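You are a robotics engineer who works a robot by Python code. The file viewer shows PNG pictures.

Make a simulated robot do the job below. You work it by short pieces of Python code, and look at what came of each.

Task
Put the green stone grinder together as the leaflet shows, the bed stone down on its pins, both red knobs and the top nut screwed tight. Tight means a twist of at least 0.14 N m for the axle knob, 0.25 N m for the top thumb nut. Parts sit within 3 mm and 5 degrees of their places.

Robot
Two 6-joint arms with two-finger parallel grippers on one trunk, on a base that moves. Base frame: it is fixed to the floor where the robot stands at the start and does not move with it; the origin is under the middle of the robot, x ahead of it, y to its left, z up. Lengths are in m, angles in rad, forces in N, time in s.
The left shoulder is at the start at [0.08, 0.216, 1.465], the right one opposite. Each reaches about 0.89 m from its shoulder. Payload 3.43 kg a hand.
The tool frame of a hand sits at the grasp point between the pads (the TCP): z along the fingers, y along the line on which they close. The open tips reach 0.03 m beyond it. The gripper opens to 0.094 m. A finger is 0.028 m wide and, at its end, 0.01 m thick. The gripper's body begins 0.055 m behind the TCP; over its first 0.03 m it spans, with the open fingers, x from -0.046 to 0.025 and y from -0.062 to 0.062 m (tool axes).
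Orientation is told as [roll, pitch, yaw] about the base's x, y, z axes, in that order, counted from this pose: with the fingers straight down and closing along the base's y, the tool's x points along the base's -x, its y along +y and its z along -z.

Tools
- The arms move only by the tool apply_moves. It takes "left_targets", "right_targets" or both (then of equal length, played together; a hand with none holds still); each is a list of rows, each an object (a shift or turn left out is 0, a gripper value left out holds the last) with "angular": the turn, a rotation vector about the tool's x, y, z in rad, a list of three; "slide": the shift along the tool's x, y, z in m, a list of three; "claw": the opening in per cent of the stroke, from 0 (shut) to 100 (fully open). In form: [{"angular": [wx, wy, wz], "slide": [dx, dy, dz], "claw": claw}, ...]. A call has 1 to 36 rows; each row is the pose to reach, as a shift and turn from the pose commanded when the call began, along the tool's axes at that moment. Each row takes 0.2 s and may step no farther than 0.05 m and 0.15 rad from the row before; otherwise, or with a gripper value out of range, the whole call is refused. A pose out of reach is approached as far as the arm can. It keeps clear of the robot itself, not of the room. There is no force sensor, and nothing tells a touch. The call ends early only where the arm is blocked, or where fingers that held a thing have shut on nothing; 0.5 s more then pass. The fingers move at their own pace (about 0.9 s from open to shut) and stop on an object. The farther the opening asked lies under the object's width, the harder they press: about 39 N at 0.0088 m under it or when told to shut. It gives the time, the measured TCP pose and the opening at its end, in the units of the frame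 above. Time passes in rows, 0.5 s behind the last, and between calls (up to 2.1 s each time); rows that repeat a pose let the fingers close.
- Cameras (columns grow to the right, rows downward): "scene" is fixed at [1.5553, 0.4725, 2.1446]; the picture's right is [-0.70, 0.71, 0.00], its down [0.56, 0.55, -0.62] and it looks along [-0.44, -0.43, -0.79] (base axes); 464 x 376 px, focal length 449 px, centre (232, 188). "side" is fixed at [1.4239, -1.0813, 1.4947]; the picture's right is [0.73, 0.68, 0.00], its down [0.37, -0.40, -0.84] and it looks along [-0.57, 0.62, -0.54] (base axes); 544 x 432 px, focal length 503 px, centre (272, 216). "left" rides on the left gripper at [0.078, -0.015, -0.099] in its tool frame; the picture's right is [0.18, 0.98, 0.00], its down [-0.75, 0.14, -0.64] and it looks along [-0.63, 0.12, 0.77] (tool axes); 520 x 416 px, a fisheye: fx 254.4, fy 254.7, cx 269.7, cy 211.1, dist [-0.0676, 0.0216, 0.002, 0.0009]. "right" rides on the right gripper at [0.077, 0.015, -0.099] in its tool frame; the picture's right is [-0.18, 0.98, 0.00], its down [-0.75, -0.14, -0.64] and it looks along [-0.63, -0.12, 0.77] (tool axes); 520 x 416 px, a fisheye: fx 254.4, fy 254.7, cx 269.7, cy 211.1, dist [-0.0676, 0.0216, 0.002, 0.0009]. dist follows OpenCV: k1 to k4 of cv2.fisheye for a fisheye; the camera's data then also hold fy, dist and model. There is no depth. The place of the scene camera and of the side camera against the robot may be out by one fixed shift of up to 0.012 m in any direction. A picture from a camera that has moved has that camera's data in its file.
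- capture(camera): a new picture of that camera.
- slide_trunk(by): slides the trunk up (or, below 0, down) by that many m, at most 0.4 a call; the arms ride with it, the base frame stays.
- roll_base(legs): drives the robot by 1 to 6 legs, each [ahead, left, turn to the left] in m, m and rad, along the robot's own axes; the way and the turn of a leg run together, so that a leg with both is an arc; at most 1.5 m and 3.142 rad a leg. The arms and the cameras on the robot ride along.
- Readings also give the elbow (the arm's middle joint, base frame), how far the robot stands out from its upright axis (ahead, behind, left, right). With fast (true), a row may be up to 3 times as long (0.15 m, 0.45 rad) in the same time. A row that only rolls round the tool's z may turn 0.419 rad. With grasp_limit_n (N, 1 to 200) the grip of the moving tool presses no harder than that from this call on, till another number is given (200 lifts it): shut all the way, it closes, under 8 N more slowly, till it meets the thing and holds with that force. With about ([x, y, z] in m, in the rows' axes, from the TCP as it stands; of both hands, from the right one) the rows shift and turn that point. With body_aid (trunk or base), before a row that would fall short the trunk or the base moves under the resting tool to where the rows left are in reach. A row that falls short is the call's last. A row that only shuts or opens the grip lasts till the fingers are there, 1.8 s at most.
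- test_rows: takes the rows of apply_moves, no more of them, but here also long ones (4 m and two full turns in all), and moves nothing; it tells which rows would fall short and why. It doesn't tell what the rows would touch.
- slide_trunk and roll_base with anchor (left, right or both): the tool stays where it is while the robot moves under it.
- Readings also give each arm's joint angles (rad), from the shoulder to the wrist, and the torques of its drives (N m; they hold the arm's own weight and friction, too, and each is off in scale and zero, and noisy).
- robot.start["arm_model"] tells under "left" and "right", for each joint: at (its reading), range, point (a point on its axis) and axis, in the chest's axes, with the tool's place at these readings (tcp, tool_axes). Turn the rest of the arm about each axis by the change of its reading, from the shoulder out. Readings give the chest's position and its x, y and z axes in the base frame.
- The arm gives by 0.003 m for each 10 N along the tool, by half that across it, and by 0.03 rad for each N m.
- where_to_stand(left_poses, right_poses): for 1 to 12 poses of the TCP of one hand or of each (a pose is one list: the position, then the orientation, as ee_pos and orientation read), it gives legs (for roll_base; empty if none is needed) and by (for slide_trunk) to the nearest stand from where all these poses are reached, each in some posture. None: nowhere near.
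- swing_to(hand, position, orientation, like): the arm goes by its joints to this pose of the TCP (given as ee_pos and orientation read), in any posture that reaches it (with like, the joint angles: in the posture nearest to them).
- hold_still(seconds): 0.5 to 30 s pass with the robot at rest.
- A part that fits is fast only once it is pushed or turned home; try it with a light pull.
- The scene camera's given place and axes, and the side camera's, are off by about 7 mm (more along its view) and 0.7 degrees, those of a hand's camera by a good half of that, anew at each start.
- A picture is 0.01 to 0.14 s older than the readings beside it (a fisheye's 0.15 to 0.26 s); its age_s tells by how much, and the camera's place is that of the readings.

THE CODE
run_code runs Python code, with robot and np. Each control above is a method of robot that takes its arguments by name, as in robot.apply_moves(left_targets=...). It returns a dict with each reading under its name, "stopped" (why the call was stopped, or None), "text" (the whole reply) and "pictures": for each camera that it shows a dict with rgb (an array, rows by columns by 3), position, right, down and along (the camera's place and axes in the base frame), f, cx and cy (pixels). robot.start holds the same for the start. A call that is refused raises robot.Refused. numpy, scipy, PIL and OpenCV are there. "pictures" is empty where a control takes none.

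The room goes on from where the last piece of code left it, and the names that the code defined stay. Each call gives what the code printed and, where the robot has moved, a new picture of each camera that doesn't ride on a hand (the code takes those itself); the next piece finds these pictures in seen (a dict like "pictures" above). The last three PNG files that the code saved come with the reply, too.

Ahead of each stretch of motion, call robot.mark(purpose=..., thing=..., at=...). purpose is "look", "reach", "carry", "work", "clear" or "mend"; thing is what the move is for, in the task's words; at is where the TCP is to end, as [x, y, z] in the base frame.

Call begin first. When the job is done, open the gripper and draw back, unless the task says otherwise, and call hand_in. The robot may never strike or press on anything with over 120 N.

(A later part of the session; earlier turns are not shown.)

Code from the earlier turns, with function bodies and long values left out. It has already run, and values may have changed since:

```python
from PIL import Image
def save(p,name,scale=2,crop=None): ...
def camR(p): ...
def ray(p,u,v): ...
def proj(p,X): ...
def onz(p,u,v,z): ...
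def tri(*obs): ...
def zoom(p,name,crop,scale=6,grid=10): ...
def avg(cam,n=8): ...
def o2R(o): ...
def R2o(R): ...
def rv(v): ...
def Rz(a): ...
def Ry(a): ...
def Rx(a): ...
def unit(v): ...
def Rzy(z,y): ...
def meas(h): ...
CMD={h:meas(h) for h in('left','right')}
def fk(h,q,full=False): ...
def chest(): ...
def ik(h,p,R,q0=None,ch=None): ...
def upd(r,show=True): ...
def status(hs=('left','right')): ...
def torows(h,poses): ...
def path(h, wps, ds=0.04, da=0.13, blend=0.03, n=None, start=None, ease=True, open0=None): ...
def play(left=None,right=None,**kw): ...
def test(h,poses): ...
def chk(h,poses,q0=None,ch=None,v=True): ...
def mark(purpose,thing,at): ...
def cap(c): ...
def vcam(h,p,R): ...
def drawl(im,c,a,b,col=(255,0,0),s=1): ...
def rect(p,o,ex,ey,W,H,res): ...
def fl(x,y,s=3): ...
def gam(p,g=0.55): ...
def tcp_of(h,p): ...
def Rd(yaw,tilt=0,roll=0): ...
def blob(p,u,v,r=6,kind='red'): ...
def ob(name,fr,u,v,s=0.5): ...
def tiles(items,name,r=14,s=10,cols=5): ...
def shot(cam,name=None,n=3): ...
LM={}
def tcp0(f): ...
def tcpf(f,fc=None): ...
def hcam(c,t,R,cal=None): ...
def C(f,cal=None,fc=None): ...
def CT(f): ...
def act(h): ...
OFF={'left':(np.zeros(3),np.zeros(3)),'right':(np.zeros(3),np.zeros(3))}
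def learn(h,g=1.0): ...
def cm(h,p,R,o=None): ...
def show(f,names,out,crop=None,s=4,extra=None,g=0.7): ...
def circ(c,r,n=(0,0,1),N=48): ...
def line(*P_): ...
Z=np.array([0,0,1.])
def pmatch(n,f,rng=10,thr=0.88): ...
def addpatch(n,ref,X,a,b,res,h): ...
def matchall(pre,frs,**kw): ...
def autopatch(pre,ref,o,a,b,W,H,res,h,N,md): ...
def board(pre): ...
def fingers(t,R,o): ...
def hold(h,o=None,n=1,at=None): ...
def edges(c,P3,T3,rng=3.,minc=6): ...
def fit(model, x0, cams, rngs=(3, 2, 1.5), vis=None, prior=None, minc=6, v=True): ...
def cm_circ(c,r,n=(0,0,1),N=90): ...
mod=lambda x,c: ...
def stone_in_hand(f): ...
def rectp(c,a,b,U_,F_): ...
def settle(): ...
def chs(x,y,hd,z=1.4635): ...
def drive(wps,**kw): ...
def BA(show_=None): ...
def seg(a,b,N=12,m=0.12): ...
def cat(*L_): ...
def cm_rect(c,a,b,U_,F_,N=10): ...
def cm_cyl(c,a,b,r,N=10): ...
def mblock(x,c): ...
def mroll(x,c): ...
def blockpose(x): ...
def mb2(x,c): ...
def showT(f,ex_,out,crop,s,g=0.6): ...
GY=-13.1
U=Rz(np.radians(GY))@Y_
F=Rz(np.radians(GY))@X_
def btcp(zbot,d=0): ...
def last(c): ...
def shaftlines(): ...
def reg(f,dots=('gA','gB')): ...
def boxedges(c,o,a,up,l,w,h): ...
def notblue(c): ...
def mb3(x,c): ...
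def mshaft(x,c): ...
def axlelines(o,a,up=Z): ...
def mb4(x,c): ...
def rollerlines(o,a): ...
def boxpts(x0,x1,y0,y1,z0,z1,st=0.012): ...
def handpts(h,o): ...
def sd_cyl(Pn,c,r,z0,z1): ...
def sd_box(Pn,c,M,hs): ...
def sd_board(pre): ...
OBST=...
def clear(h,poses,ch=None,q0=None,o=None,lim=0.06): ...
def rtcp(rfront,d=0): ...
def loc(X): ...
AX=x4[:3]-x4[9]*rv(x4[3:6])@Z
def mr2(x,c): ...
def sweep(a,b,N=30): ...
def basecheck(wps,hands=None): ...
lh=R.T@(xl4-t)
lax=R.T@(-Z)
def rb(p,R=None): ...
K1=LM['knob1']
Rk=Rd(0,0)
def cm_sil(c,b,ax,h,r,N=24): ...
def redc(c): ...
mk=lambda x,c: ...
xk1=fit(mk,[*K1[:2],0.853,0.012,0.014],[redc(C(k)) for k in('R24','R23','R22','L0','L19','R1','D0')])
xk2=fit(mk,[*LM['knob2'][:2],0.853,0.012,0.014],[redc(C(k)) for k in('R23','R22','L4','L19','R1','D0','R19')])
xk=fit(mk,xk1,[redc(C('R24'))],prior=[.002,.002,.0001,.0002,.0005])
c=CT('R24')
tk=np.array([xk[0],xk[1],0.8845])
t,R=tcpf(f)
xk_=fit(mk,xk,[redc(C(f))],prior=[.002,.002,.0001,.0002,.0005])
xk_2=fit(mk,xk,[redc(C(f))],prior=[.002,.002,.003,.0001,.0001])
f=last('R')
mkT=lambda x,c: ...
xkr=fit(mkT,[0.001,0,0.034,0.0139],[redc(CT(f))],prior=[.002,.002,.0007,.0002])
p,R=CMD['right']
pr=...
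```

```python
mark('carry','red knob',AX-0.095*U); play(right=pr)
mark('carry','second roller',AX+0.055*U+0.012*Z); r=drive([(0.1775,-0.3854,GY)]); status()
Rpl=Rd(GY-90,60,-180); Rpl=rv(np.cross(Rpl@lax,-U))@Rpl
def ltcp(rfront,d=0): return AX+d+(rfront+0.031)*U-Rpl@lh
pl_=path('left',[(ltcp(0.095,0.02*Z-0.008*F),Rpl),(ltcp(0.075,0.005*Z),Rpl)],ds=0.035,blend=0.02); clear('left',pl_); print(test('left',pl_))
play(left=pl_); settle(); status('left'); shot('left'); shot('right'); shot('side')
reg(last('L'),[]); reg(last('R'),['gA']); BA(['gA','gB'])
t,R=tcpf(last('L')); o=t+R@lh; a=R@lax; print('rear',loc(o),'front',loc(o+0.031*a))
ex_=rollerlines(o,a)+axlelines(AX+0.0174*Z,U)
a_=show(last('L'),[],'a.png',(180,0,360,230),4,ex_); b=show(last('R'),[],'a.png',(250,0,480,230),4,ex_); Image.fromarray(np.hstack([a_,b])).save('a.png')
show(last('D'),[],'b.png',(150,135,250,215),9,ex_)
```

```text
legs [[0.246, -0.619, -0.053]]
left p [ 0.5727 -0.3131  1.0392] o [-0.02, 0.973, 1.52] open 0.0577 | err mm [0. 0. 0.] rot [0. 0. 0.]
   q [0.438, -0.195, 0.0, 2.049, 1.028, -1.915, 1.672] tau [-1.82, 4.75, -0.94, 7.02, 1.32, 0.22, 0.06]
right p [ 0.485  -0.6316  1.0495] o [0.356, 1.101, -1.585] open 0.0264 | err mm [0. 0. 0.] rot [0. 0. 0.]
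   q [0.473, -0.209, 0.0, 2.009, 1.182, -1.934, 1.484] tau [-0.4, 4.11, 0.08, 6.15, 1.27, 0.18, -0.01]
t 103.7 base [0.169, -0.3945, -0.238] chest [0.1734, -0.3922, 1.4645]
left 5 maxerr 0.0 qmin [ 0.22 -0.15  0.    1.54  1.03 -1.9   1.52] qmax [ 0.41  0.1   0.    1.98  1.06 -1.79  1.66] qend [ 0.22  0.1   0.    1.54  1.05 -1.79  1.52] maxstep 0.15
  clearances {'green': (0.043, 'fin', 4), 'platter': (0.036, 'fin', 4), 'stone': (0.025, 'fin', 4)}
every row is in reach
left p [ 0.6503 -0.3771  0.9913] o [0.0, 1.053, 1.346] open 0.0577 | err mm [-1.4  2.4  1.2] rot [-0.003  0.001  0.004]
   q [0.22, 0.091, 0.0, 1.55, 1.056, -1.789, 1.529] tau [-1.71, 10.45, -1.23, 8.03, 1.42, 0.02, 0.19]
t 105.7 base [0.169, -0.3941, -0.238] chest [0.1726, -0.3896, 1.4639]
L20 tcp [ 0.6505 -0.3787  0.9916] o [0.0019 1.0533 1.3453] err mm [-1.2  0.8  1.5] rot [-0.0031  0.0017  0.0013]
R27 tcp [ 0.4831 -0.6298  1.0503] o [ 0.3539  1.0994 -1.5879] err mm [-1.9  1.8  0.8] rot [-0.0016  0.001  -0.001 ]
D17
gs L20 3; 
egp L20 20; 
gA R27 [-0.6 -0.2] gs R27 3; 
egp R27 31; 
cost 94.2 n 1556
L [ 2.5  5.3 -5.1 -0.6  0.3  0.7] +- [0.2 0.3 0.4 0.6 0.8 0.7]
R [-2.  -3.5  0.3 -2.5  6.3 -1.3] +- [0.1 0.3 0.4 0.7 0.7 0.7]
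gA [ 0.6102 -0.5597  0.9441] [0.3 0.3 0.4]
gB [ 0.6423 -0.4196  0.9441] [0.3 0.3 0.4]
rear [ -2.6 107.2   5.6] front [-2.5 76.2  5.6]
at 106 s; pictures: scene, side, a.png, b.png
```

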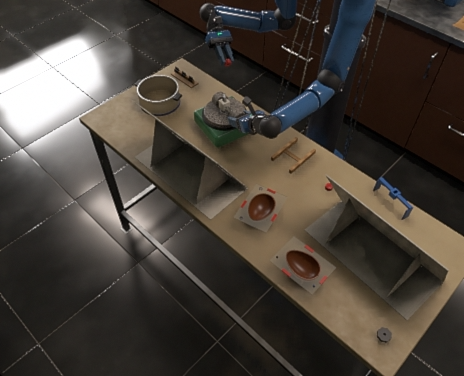

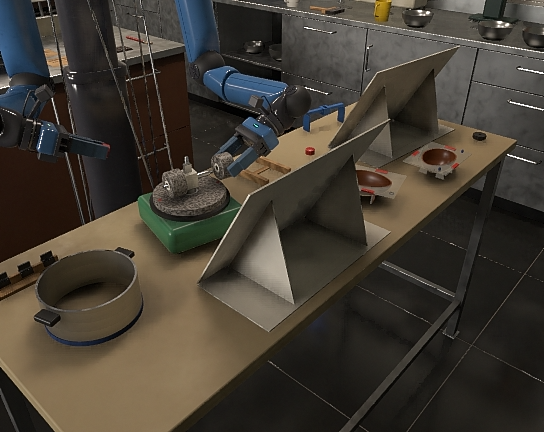

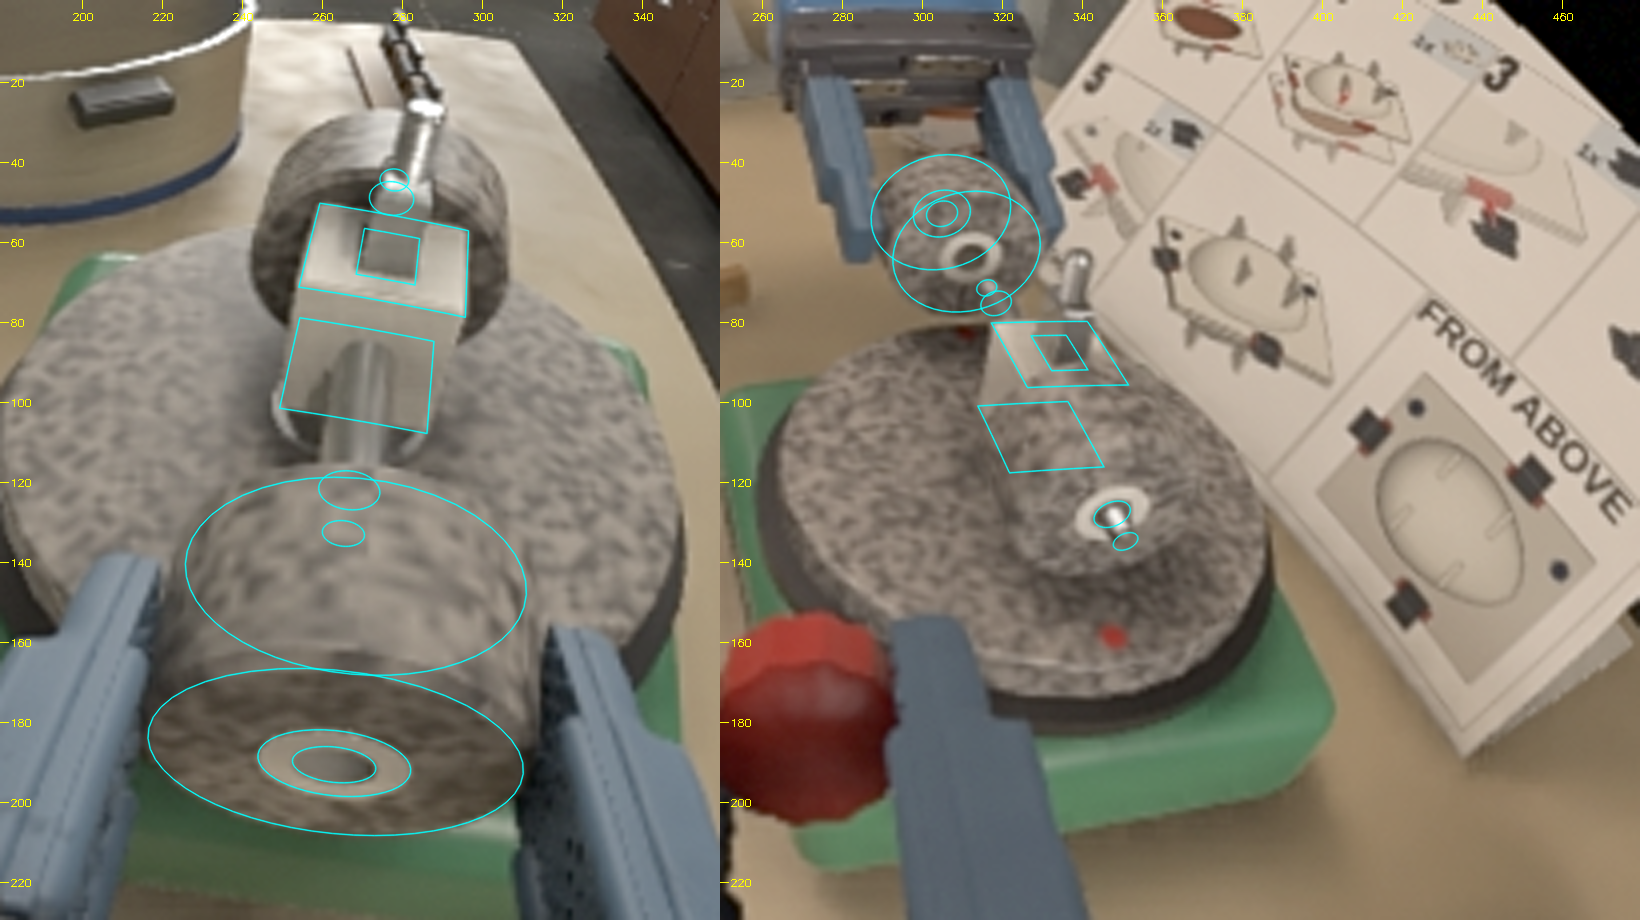

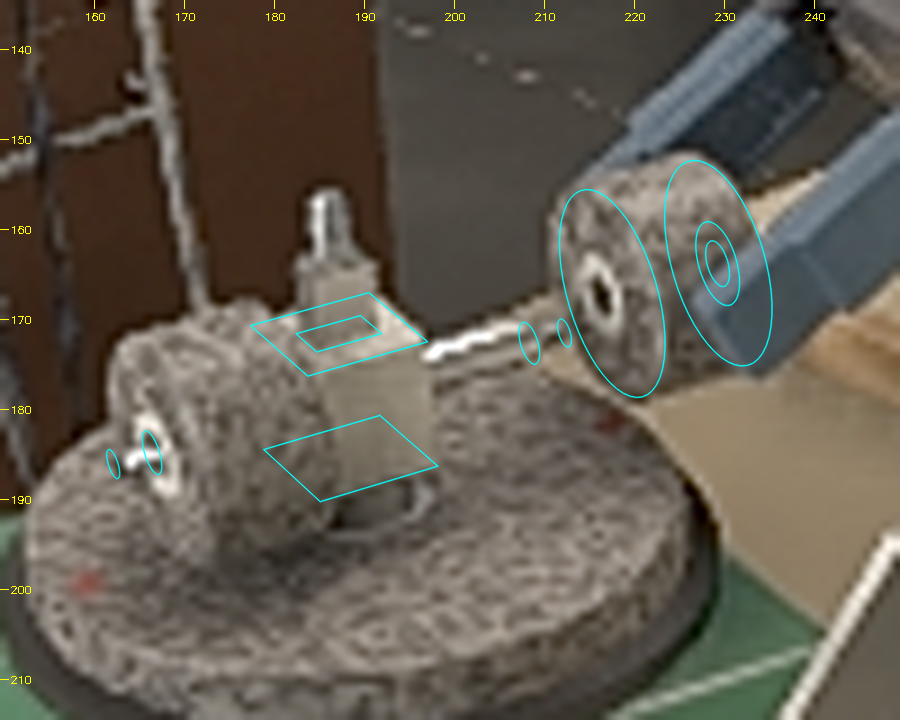

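```python
def mb5(x,c):
    M=rv(x[3]*F+x[4]*U+x[5]*Z); o=x[:3]; a=M@U; up=M@Z; L_=[]
    if 'b' in c['w']: L_.append(boxedges(c,o+0.0172*up,a,up,0.032,0.0316,0.0343))
    if 'l' in c['w']: L_.append(cm_cyl(c,o+0.02*a,o+0.046*a,0.0057,25))
    if 'r' in c['w']: L_.append(cm_circ(o-x[6]*a,0.011,a,40))
    if 'q' in c['w']: L_.append(cm_circ(o+x[7]*a,0.011,a,40))
    return cat(*L_)
VC={}; cams=[dict(C(last('L')),w='bl'),dict(C(last('R')),w='br'),dict(C(last('D')),w='lr')]
x5=fit(mb5,np.r_[AX,0.005,0,0,0.05,0.05],cams,prior=[.002]*3+[.02]*3+[.002]*2,minc=3,rngs=(2,1.2,1))
ua=rv(x5[3]*F+x5[4]*U+x5[5]*Z)@U; print('left shoulder',loc(x5[:3]+0.05*ua),'right',loc(x5[:3]-0.05*ua))
xq=fit(mr2,np.r_[o+0.031*a,0,0,0.031],[dict(C(last('L')),ax=-U),dict(C(last('R')),front=1,ax=-U),dict(C(last('D')),front=1,ax=-U)],prior=[.002]*3+[.005,.005,.001],rngs=(2,1.5,1),minc=4)
print(loc(xq[:3]))
ex_=axlelines(x5[:3]+0.0174*Z,ua)[3:]
a_=show(last('R'),[],'a.png',(295,50,365,150),8,ex_); b=show(last('R'),[],'a.png',(295,50,365,150),8); Image.fromarray(np.hstack([a_,b])).save('a.png')
```

```text
fit [ 0.6268 -0.4898  0.9742  0.0209 -0.0147  0.0021  0.0505  0.05  ] [(93, 0.13), (105, 0.11), (80, 0.2)]
left shoulder [ 0.3 50.4  1.6] right [  0.6 -49.6  -0.5]
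fit [ 0.6409 -0.4169  0.9785 -0.0024  0.0098  0.0326] [(148, 0.23), (55, 0.15), (47, 0.49)]
[-2.3 74.5  4.8]
at 106 s; pictures: a.png
```

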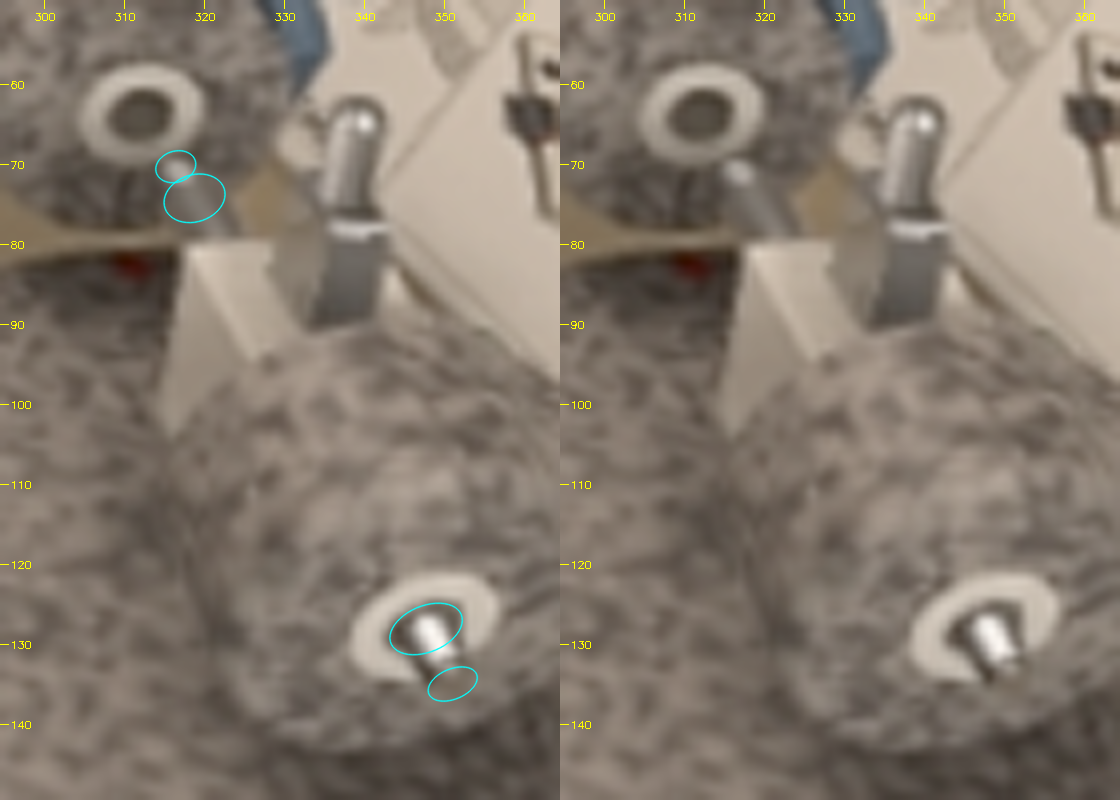

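```python
p,R=CMD['left']; p1=p+0.0027*F-0.0038*Z
play(left=[(p+0.0022*F-0.003*Z-0.005*U,R)]+[(p1-d*U,R) for d in(0.011,0.017,0.022,0.027,0.031)]); settle(); status('left'); shot('left'); shot('right')
f=last('L'); t,R=tcpf(f); o=t+R@lh; a=R@lax; print('front',loc(o+0.032*a))
ex_=rollerlines(o,a)[:3]+axlelines(AX+0.0174*Z,U)[:1]
a_=show(f,[],'a.png',(180,0,360,250),3,ex_); b=show(last('R'),[],'a.png',(280,45,380,120),10,[circ(o+0.032*a,0.011,a)]); Image.fromarray(np.hstack([a_,b])).save('a.png')
```

```text
left p [ 0.6472 -0.4085  0.9867] o [0.001, 1.053, 1.348] open 0.0577 | err mm [-0.1  1.8  0.4] rot [-0.003  0.001  0.005]
   q [0.141, 0.086, 0.0, 1.543, 1.056, -1.714, 1.557] tau [-1.19, 10.75, -1.52, 7.7, 1.38, 0.02, 0.0]
t 107.7 base [0.169, -0.394, -0.238] chest [0.1728, -0.3894, 1.4639]
L21 tcp [ 0.6476 -0.4095  0.9879] o [0.0017 1.0537 1.3465] err mm [0.3 0.8 1.6] rot [-0.0035  0.0017  0.0027]
R28 tcp [ 0.4833 -0.6297  1.0502] o [ 0.3538  1.0992 -1.588 ] err mm [-1.7  1.9  0.7] rot [-0.0018  0.001  -0.001 ]
front [ 2.7 44.2  2.4]
at 108 s; pictures: scene, side, a.png
```

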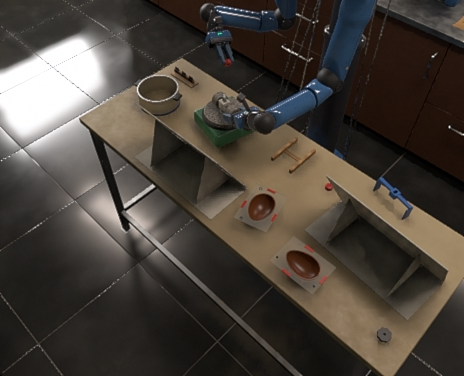

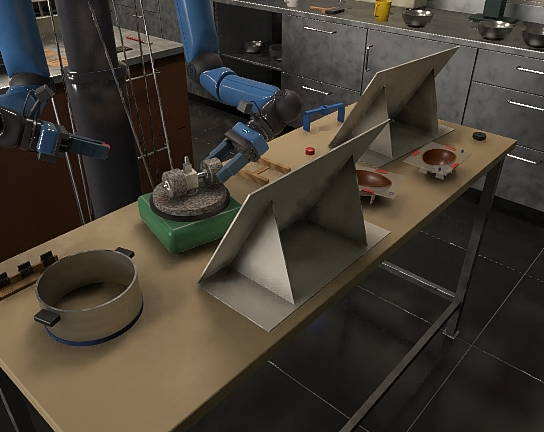

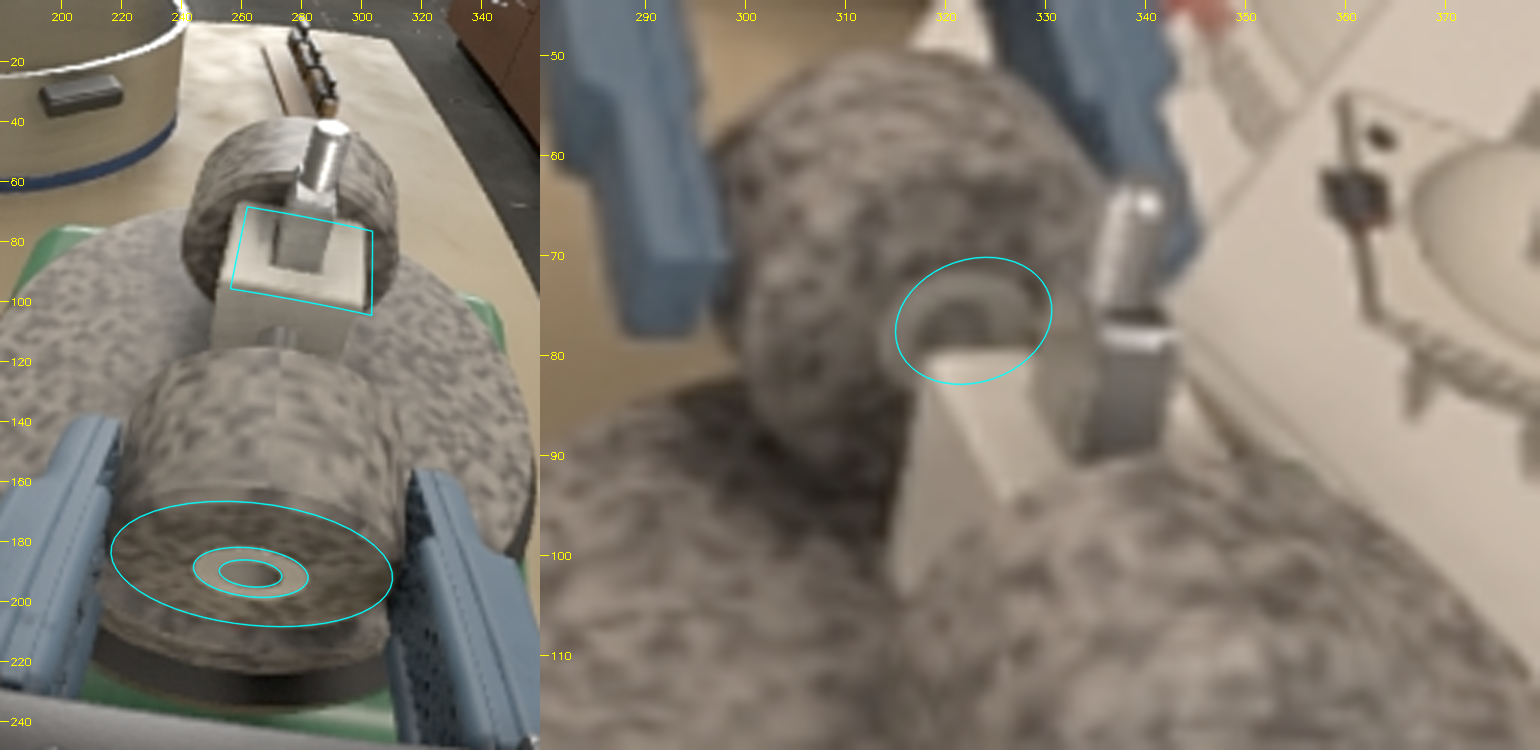

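```python
p,R=CMD['left']
play(left=[(p-d*U-(0.0008*F+0.001*Z)*min(1,d/0.015),R) for d in(0.005,0.013,0.020,0.025,0.0275,0.0285)]); settle(); status('left'); shot('left'); shot('right'); shot('side')
f=last('L'); t,R=tcpf(f); o=t+R@lh; a=R@lax; print('rear',loc(o))
ex_=rollerlines(o,a)[:3]+axlelines(AX+0.0174*Z,U)[:1]
a_=show(f,[],'a.png',(180,40,360,240),4,ex_); b=show(last('D'),[],'a.png',(145,145,235,225),10); Image.fromarray(np.hstack([a_,b])).save('a.png')
```

```text
left p [ 0.6392 -0.4337  0.9861] o [0.001, 1.051, 1.348] open 0.0577 | err mm [-0.8  4.2  0.8] rot [-0.001  0.001  0.005]
   q [0.07, 0.073, 0.0, 1.557, 1.052, -1.651, 1.593] tau [-2.98, 10.14, -1.42, 8.34, 1.93, -0.15, 0.1]
t 109.6 base [0.169, -0.394, -0.238] chest [0.1743, -0.3891, 1.4646]
L22 tcp [ 0.6407 -0.4353  0.9853] o [0.0005 1.0496 1.3467] err mm [0.7 2.6 0. ] rot [0.0004 0.0002 0.004 ]
R29 tcp [ 0.4835 -0.6294  1.0502] o [ 0.3533  1.0989 -1.5884] err mm [-1.5  2.2  0.7] rot [-0.002   0.0013 -0.0009]
D18
rear [ 1.1 49.8  0.6]
at 110 s; pictures: scene, side, a.png
```

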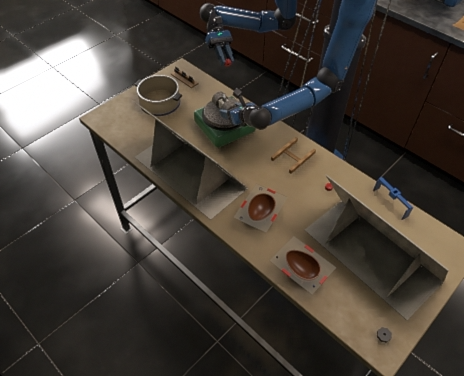

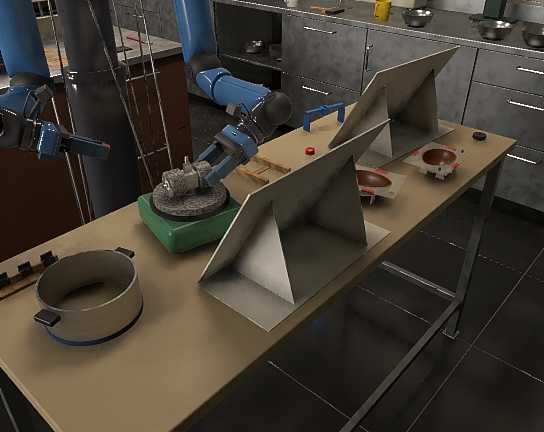

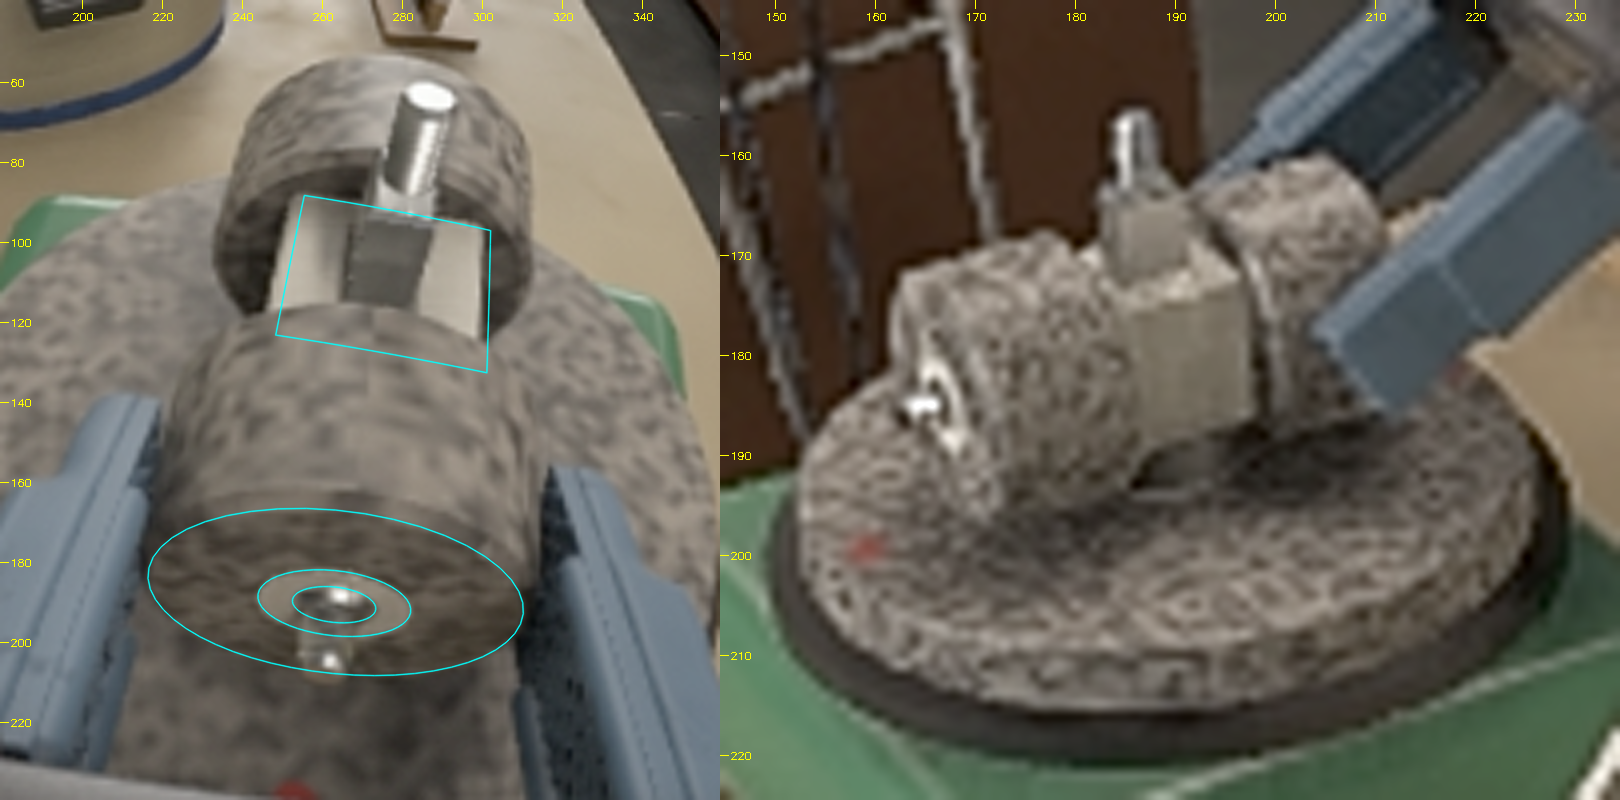

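```python
OBST['rollers']=lambda Pn:sd_cyl(np.stack([(Pn-AX)@F,(Pn-AX)@Z,(Pn-AX)@U],1),[0,0],0.029,-0.05,0.05)
OBST['batten']=lambda Pn:sd_box(Pn,[0.55,-0.19,0.861],np.eye(3),[0.085,0.06,0.01])
p,R=CMD['left']; Rk2=Rd(0); tk2=np.array([xk2[0],xk2[1],0.8845])
pl_=[(p+0.002*U,R,0.064),(p+0.002*U,R,0.076)]
pl_+=path('left',[(p+0.055*U+0.03*Z,Rd(GY-88,56,-170),0.076),([0.63,-0.20,1.02],Rd(-50,25,-85),0.06),(tk2+0.045*Z,Rk2,0.046)],start=pl_[-1][:2],open0=0.076,da=0.145); clear('left',pl_); print(test('left',pl_))
```

```text
left 18 maxerr 0.0 qmin [ 0.07 -0.16  0.    1.55  0.   -1.92 -0.63] qmax [ 0.87  0.08  0.    2.16  1.05 -1.65  1.59] qend [ 0.87 -0.04  0.    1.83  0.   -1.79 -0.63] maxstep 0.2
  clearances {'table': (0.047, 'fin', 17), 'leaf': (0.034, 'fin', 17), 'green': (0.038, 'fin', 0), 'platter': (0.03, 'fin', 0), 'stone': (0.014, 'fin', 1), 'shaft': (0.028, 'fin', 0), 'rollers': (0.001, 'fin', 0)}
every row is in reach
at 110 s; pictures: scene, side
```

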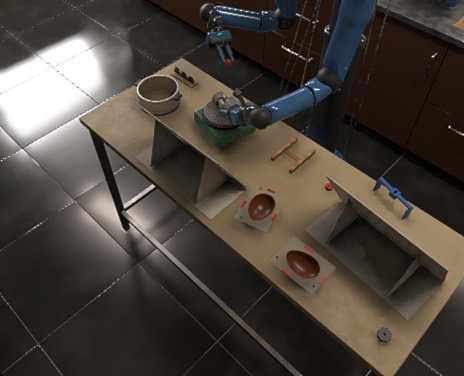

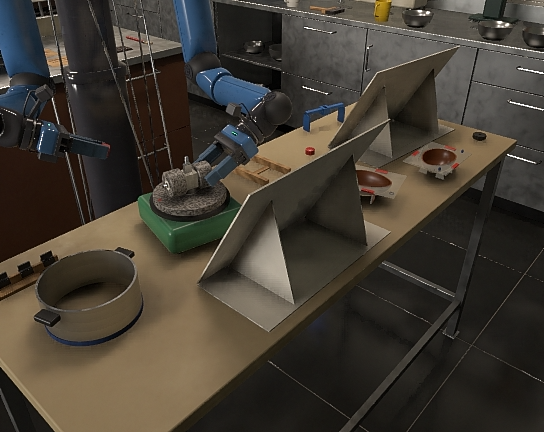

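```python
Rk2=Rd(90)
pl_=[(p+0.002*U,R,0.064),(p+0.002*U,R,0.076)]
pl_+=path('left',[(p+0.055*U+0.03*Z,Rd(GY-90,54,-180),0.076),([0.625,-0.18,1.0],Rd(-97,22,-180),0.06),(tk2+0.04*Z,Rk2,0.044)],start=pl_[-1][:2],open0=0.076,da=0.145); clear('left',pl_+[(tk2,Rk2)]); tt=test('left',pl_); print(tt)
if 'every' in tt:
    mark('reach','second red knob',tk2); play(left=pl_); settle(); status('left'); shot('left'); shot('right'); shot('side'); f=last('L')
    xk=fit(mk,np.r_[xk2[:2],xk1[2:]],[redc(C(f))],prior=[.003,.003,.0001,.0002,.0005])
    a_=show(f,[],'a.png',(210,100,330,200),7,[circ(xk[:3],0.014),circ(xk[:3]+0.0137*Z,0.014)]); b=show(last('R'),[],'a.png',(270,40,390,180),5); Image.fromarray(np.hstack([a_,b])).save('a.png')
```

```text
left 16 maxerr 0.0132 qmin [ 0.07 -0.04  0.    1.55  0.   -2.01  0.94] qmax [ 0.87  0.08  0.    1.97  1.05 -1.65  1.63] qend [ 0.87 -0.04  0.    1.69  0.   -1.65  0.94] maxstep 0.13
  clearances {'table': (0.001, 'fin', 15), 'leaf': (0.034, 'body', 15), 'green': (0.038, 'fin', 0), 'platter': (0.03, 'fin', 0), 'stone': (0.014, 'fin', 1), 'shaft': (0.028, 'fin', 0), 'rollers': (0.001, 'fin', 0)}
left hand would fall short: row 7, 8, 9, 10, 11, 12, 13 (row 7: joint 5 at its end (1 is at the shoulder); short by 0.007 m and 0.017 rad; another posture of the arm reaches the last pose; with body_aid the robot looks for a place from which the rows are in reach)
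at 110 s; pictures: scene, side
```

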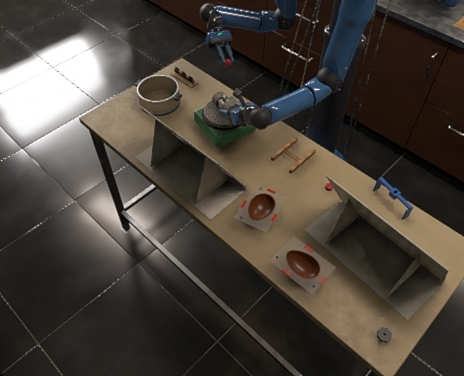

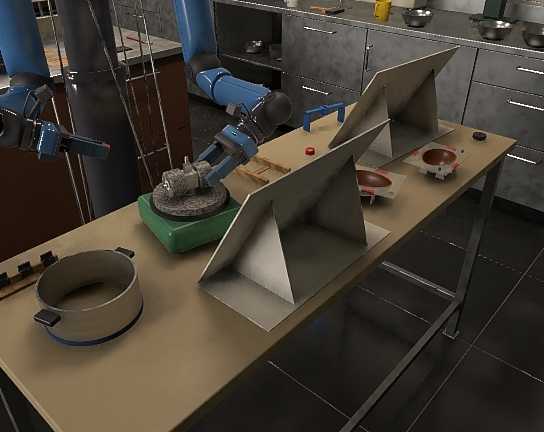

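```python
pl_=[(p+0.002*U,R,0.064),(p+0.002*U,R,0.076)]
pl_+=path('left',[(p+0.055*U+0.015*Z,Rd(GY-88,52,-178),0.076),([0.63,-0.22,0.975],Rd(-60,17,-145),0.06),(tk2+0.04*Z,Rk2,0.044)],start=pl_[-1][:2],open0=0.076,da=0.145); clear('left',pl_+[(tk2,Rk2)]); tt=test('left',pl_); print(tt)
if 'every' in tt:
    mark('reach','second red knob',tk2); play(left=pl_); settle(); status('left'); shot('left'); shot('right'); shot('side'); f=last('L')
    xk=fit(mk,np.r_[xk2[:2],xk1[2:]],[redc(C(f))],prior=[.003,.003,.0001,.0002,.0005])
    a_=show(f,[],'a.png',(210,100,330,200),7,[circ(xk[:3],0.014),circ(xk[:3]+0.0137*Z,0.014)]); b=show(last('R'),[],'a.png',(270,40,390,180),5); Image.fromarray(np.hstack([a_,b])).save('a.png')
```

```text
left 17 maxerr 0.0 qmin [ 0.07 -0.14  0.    1.55  0.   -1.83  0.94] qmax [ 0.87  0.08  0.    2.04  1.05 -1.65  1.6 ] qend [ 0.87 -0.04  0.    1.69  0.   -1.65  0.94] maxstep 0.13
  clearances {'table': (0.001, 'fin', 16), 'leaf': (0.034, 'body', 16), 'green': (0.038, 'fin', 0), 'platter': (0.03, 'fin', 0), 'stone': (0.014, 'fin', 1), 'shaft': (0.028, 'fin', 0), 'mould1': (0.057, 'fin', 11), 'rollers': (0.001, 'fin', 0), 'batten': (0.049, 'fin', 11)}
every row is in reach
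left p [0.5761 0.0066 0.9246] o [-0.001, 0.005, 1.57] open 0.0454 | err mm [-2.   2.5  0.1] rot [-0.005 -0.001 -0.001]
   q [0.876, -0.031, 0.0, 1.806, 0.005, -1.778, 0.93] tau [-1.4, 7.74, -1.43, 7.55, 0.09, 0.1, 0.1]
t 114.0 base [0.169, -0.394, -0.238] chest [0.1723, -0.39, 1.4648]
L23 tcp [0.5775 0.0061 0.9249] o [-0.0012  0.0033  1.5688] err mm [-0.6  2.   0.4] rot [-0.0033 -0.0012 -0.002 ]
R30 tcp [ 0.483  -0.6296  1.0502] o [ 0.3542  1.0992 -1.5877] err mm [-2.   2.   0.7] rot [-0.0018  0.0009 -0.001 ]
D19
fit [0.5784 0.0034 0.8508 0.0137 0.014 ] [(48, 0.2)]
at 114 s; pictures: scene, side, a.png
```

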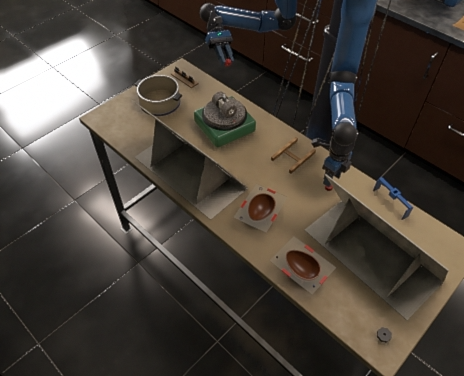

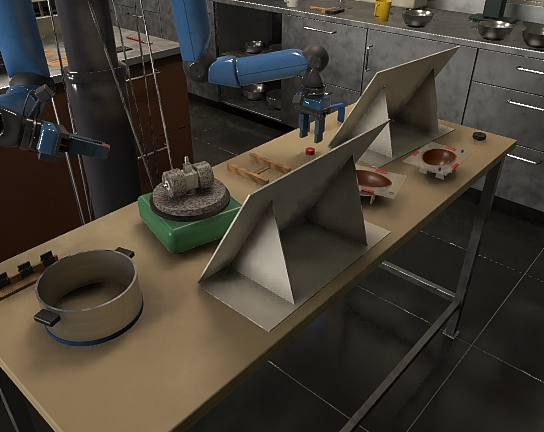

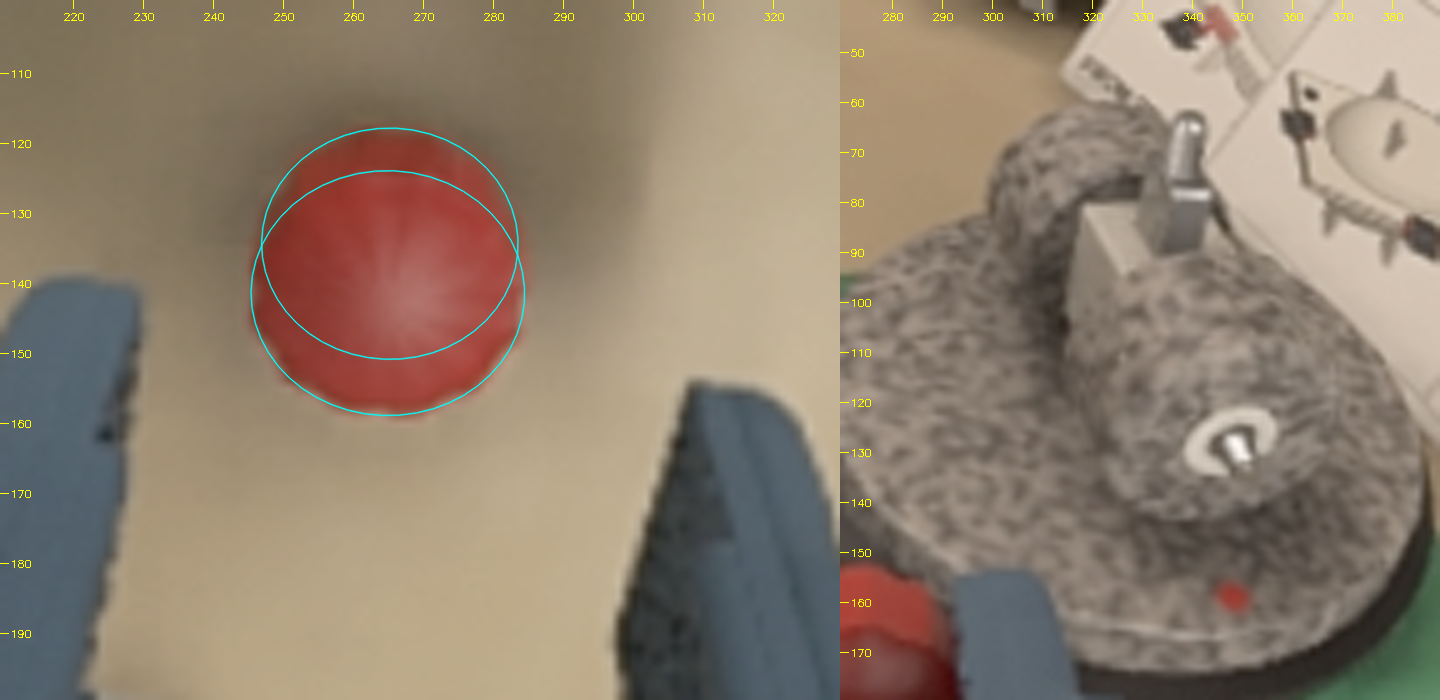

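```python
learn('left',0.85)
tk2=np.array([xk[0],xk[1],0.8845])
pl_=path('left',[cm('left',tk2,Rk2,0.039)],ds=0.02); pl_+=hold('left',0.0,at=pl_[-1])
play(left=pl_); status('left'); shot('left'); f=last('L')
xkl=fit(mkT,[0.001,0,0.034,0.0139],[redc(CT(f))],prior=[.002,.002,.0007,.0002])
SD={'left':1,'right':-1}; KX={'right':0.0008,'left':xkl[0]-0.0005}
def Rs_(h,phi): z=-SD[h]*U; return np.stack([Z,np.cross(z,Z),z],1)@Rz(np.radians(phi))
def kpose(h,rf,phi,d=0,o=None):
    R=Rs_(h,phi); return cm(h,AX+d+SD[h]*U*(rf+0.034)-R@[KX[h],0,0],R,o)
OFF['left']=(np.array([-0.0005,0.001,0.0005]),np.array([-0.002,0,0.003])); OFF['right']=(np.array([-0.001,0.001,0.]),np.zeros(3))
p,R=CMD['left']
pl_=path('left',[(p+[0,-0.01,0.06],Rd(88)),([0.635,-0.2,0.975],Rd(-60,20,-148)),(AX+0.165*U+0.01*Z-0.005*F,Rd(GY-88,62,-190)),kpose('left',0.085,-20,0.003*Z)],da=0.145,blend=0.03); clear('left',pl_); print(test('left',pl_))
pr=path('right',[kpose('right',0.11,-55,0.025*Z-0.03*F),kpose('right',0.085,-90,0.004*Z)],da=0.145,n=len(pl_)); clear('right',pr); print(test('right',pr))
clear('right',[kpose('right',r_,ph) for r_ in(0.062,0.05) for ph in (list(range(-90,-211,-15))+list(range(-210,31,15))+list(range(30,-91,-15)))],q0=chk('right',pr,v=False)[0][-1])
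clear('left',[kpose('left',r_,ph) for r_ in(0.062,0.05) for ph in (list(range(-30,211,15))+list(range(210,-31,-15)))],q0=chk('left',pl_,v=False)[0][-1]);
```

```text
off left [-1.1  1.9  0.2] [-0.0035 -0.0009 -0.0012]
left p [0.5785 0.0026 0.8848] o [0.001, -0.002, 1.57] open 0.0269 | err mm [-1.   1.1  0.5] rot [-0.002  0.    -0.002]
   q [0.862, -0.037, 0.0, 1.686, -0.003, -1.649, 0.942] tau [-1.62, 8.11, -1.38, 7.68, 0.11, 0.02, 0.07]
t 115.9 base [0.169, -0.394, -0.238] chest [0.1723, -0.39, 1.4648]
L24 tcp [0.5785 0.0039 0.8837] o [ 0.0016 -0.0035  1.568 ] err mm [-1.1  2.4 -0.6] rot [-0.      0.0006 -0.004 ]
fit [ 0.0001 -0.0002  0.0338  0.0141] [(46, 0.36)]
left 17 maxerr 0.0 qmin [ 0.29 -0.12  0.    1.01 -0.   -1.88  0.95] qmax [ 0.85  0.22  0.    2.02  1.47 -1.71  1.62] qend [ 0.29  0.22  0.    1.01  1.47 -1.84  1.56] maxstep 0.14
  clearances {'table': (0.021, 'fin', 0), 'leaf': (0.041, 'body', 0), 'green': (0.035, 'fin', 15), 'platter': (0.027, 'fin', 16), 'stone': (0.014, 'fin', 16), 'mould1': (0.03, 'fore', 16), 'rollers': (0.038, 'fin', 16), 'batten': (0.059, 'fin', 4)}
every row is in reach
right 17 maxerr 0.0 qmin [ 0.25 -0.2   0.    1.01  1.2  -1.93 -0.35] qmax [ 0.48  0.22  0.    1.97  1.49 -1.81  1.42] qend [ 0.25  0.22  0.    1.01  1.48 -1.81 -0.35] maxstep 0.13
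  clearances {'drum': (0.044, 'body', 16), 'green': (0.033, 'fin', 16), 'platter': (0.026, 'fin', 16), 'stone': (0.013, 'fin', 16), 'rollers': (0.04, 'fin', 16)}
every row is in reach
right 70 maxerr 0.0 qmin [ 0.17  0.2   0.    1.01  1.5  -1.76 -2.45] qmax [ 0.2   0.21  0.    1.03  1.51 -1.73  1.74] qend [ 0.17  0.2   0.    1.02  1.51 -1.73 -0.35] maxstep 0.26
  clearances {'table': (0.022, 'body', 7), 'drum': (0.032, 'body', 63), 'green': (0.019, 'fin', 67), 'platter': (0.011, 'fin', 67), 'stone': (-0.001, 'fin', 69), 'shaft': (0.046, 'fin', 68), 'rollers': (0.005, 'fin', 69)}
left 68 maxerr 0.0 qmin [ 0.21  0.19  0.    1.01  1.49 -1.79 -2.46] qmax [ 0.24  0.21  0.    1.03  1.5  -1.76  1.74] qend [ 0.21  0.2   0.    1.03  1.5  -1.76  1.74] maxstep 0.26
  clearances {'table': (0.021, 'body', 52), 'green': (0.018, 'fin', 10), 'platter': (0.01, 'fin', 10), 'stone': (-0.003, 'fin', 40), 'shaft': (0.044, 'fin', 62), 'mould1': (0.034, 'fore', 12), 'rollers': (0.003, 'fin', 34), 'batten': (0.023, 'body', 20)}
at 116 s; pictures: scene, side
```

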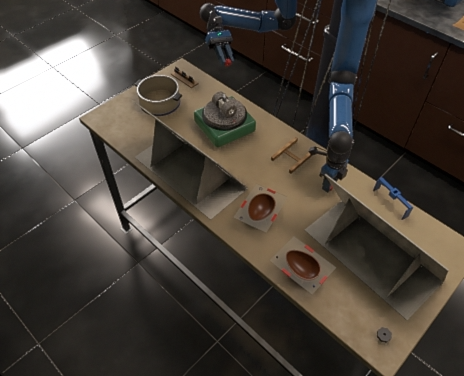

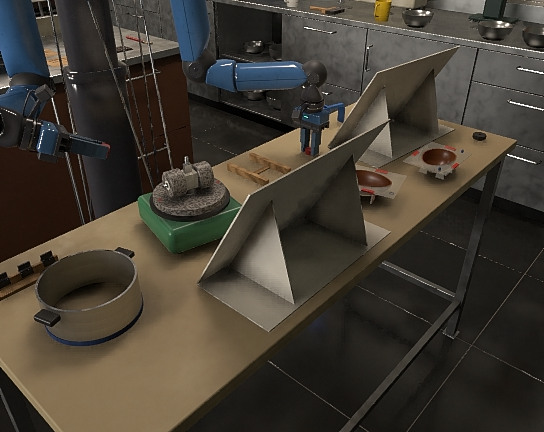

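```python
def handpts(h,o):
    s=-1 if h=='left' else 1
    fin=np.vstack([boxpts(-.014,.014,o/2,o/2+.01,0.002,.03,.007),boxpts(-.015,.015,o/2,o/2+.0155,-.055,0.002)]); fin=np.vstack([fin,fin*[1,-1,1]])
    body=np.vstack([boxpts(-.025,.025,-.062,.062,-.115,-.055),boxpts(-.046,-.025,-.02,.02,-.115,-.06),boxpts(.062,.094,s*.015-.017,s*.015+.017,-.125,-.09),boxpts(.025,.07,s*.015-.012,s*.015+.012,-.15,-.115)])
    return fin,body
pr=path('right',[kpose('right',0.11,-55,0.025*Z-0.03*F),kpose('right',0.085,-90,0.004*Z)],da=0.145); pr=hold('right',n=len(pl_)-len(pr))+pr
mark('carry','red knobs',pl_[-1][0]); play(left=pl_,right=pr); settle(); status(); shot('left'); shot('right'); shot('side')
reg(last('L'),[]); reg(last('R'),[]); BA(['gA'])
ex_=axlelines(AX+0.0174*Z,U)[3:]
for h,x in(('left',xkl),('right',xkr)):
    t,R=act(h); o=t+R@x[:3]; print(h,loc(o),(R[:,2]@F,R[2,2])); ex_+=[circ(o,0.014,R[:,2]),circ(o-0.0137*R[:,2],0.014,R[:,2])]
a_=show(last('L'),[],'a.png',(180,20,360,220),4,ex_); b=show(last('R'),[],'a.png',(180,20,360,220),4,ex_); Image.fromarray(np.hstack([a_,b])).save('a.png')
a_=show(last('L'),[],'b.png',(230,90,310,170),9); b=show(last('R'),[],'b.png',(230,100,310,180),9); Image.fromarray(np.hstack([a_,b])).save('b.png')
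show(last('D'),[],'c.png',(125,140,255,220),9,ex_)
```

```text
left p [ 0.6519 -0.3739  0.9776] o [1.566, 1.222, 2.903] open 0.0269 | err mm [-2.   1.3  1. ] rot [-0.    -0.001 -0.002]
   q [0.295, 0.213, 0.0, 1.019, 1.47, -1.845, 1.566] tau [-1.74, 10.97, -1.24, 6.33, 1.1, -0.52, 0.15]
right p [ 0.6006 -0.6048  0.9793] o [1.573, 0.004, -0.228] open 0.0264 | err mm [-0.5  2.3  1.6] rot [0.003 0.003 0.001]
   q [0.25, 0.213, 0.0, 1.023, 1.484, -1.813, -0.342] tau [-0.25, 11.0, -0.18, 5.49, 1.39, -0.24, 0.09]
t 120.3 base [0.169, -0.394, -0.238] chest [0.1726, -0.3902, 1.4648]
L25 tcp [ 0.6529 -0.3743  0.9778] o [1.5642 1.2215 2.9014] err mm [-1.   0.8  1.3] rot [ 0.0003 -0.0003 -0.0024]
R31 tcp [ 0.5998 -0.6044  0.9773] o [ 1.5708  0.003  -0.2276] err mm [-1.3  2.7 -0.4] rot [0.0007 0.0029 0.001 ]
D20
gs L25 0; 
egp L25 11; 
gs R31 0; 
egp R31 3; 
cost 96.8 n 1584
L [ 2.5  5.5 -5.1 -0.5  0.5  0.5] +- [0.2 0.3 0.3 0.6 0.7 0.7]
R [-2.  -3.4  0.3 -2.5  6.5 -1.4] +- [0.1 0.3 0.3 0.7 0.7 0.7]
gA [ 0.6103 -0.5597  0.9442] [0.3 0.3 0.3]
left [-1.1 85.4  3.6] (np.float64(-0.005187375809866169), np.float64(-0.002015347136669706))
right [ -0.7 -83.5   5.4] (np.float64(-0.0006139557962674754), np.float64(0.001407275969611443))
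at 120 s; pictures: scene, side, a.png, b.png, c.png
```

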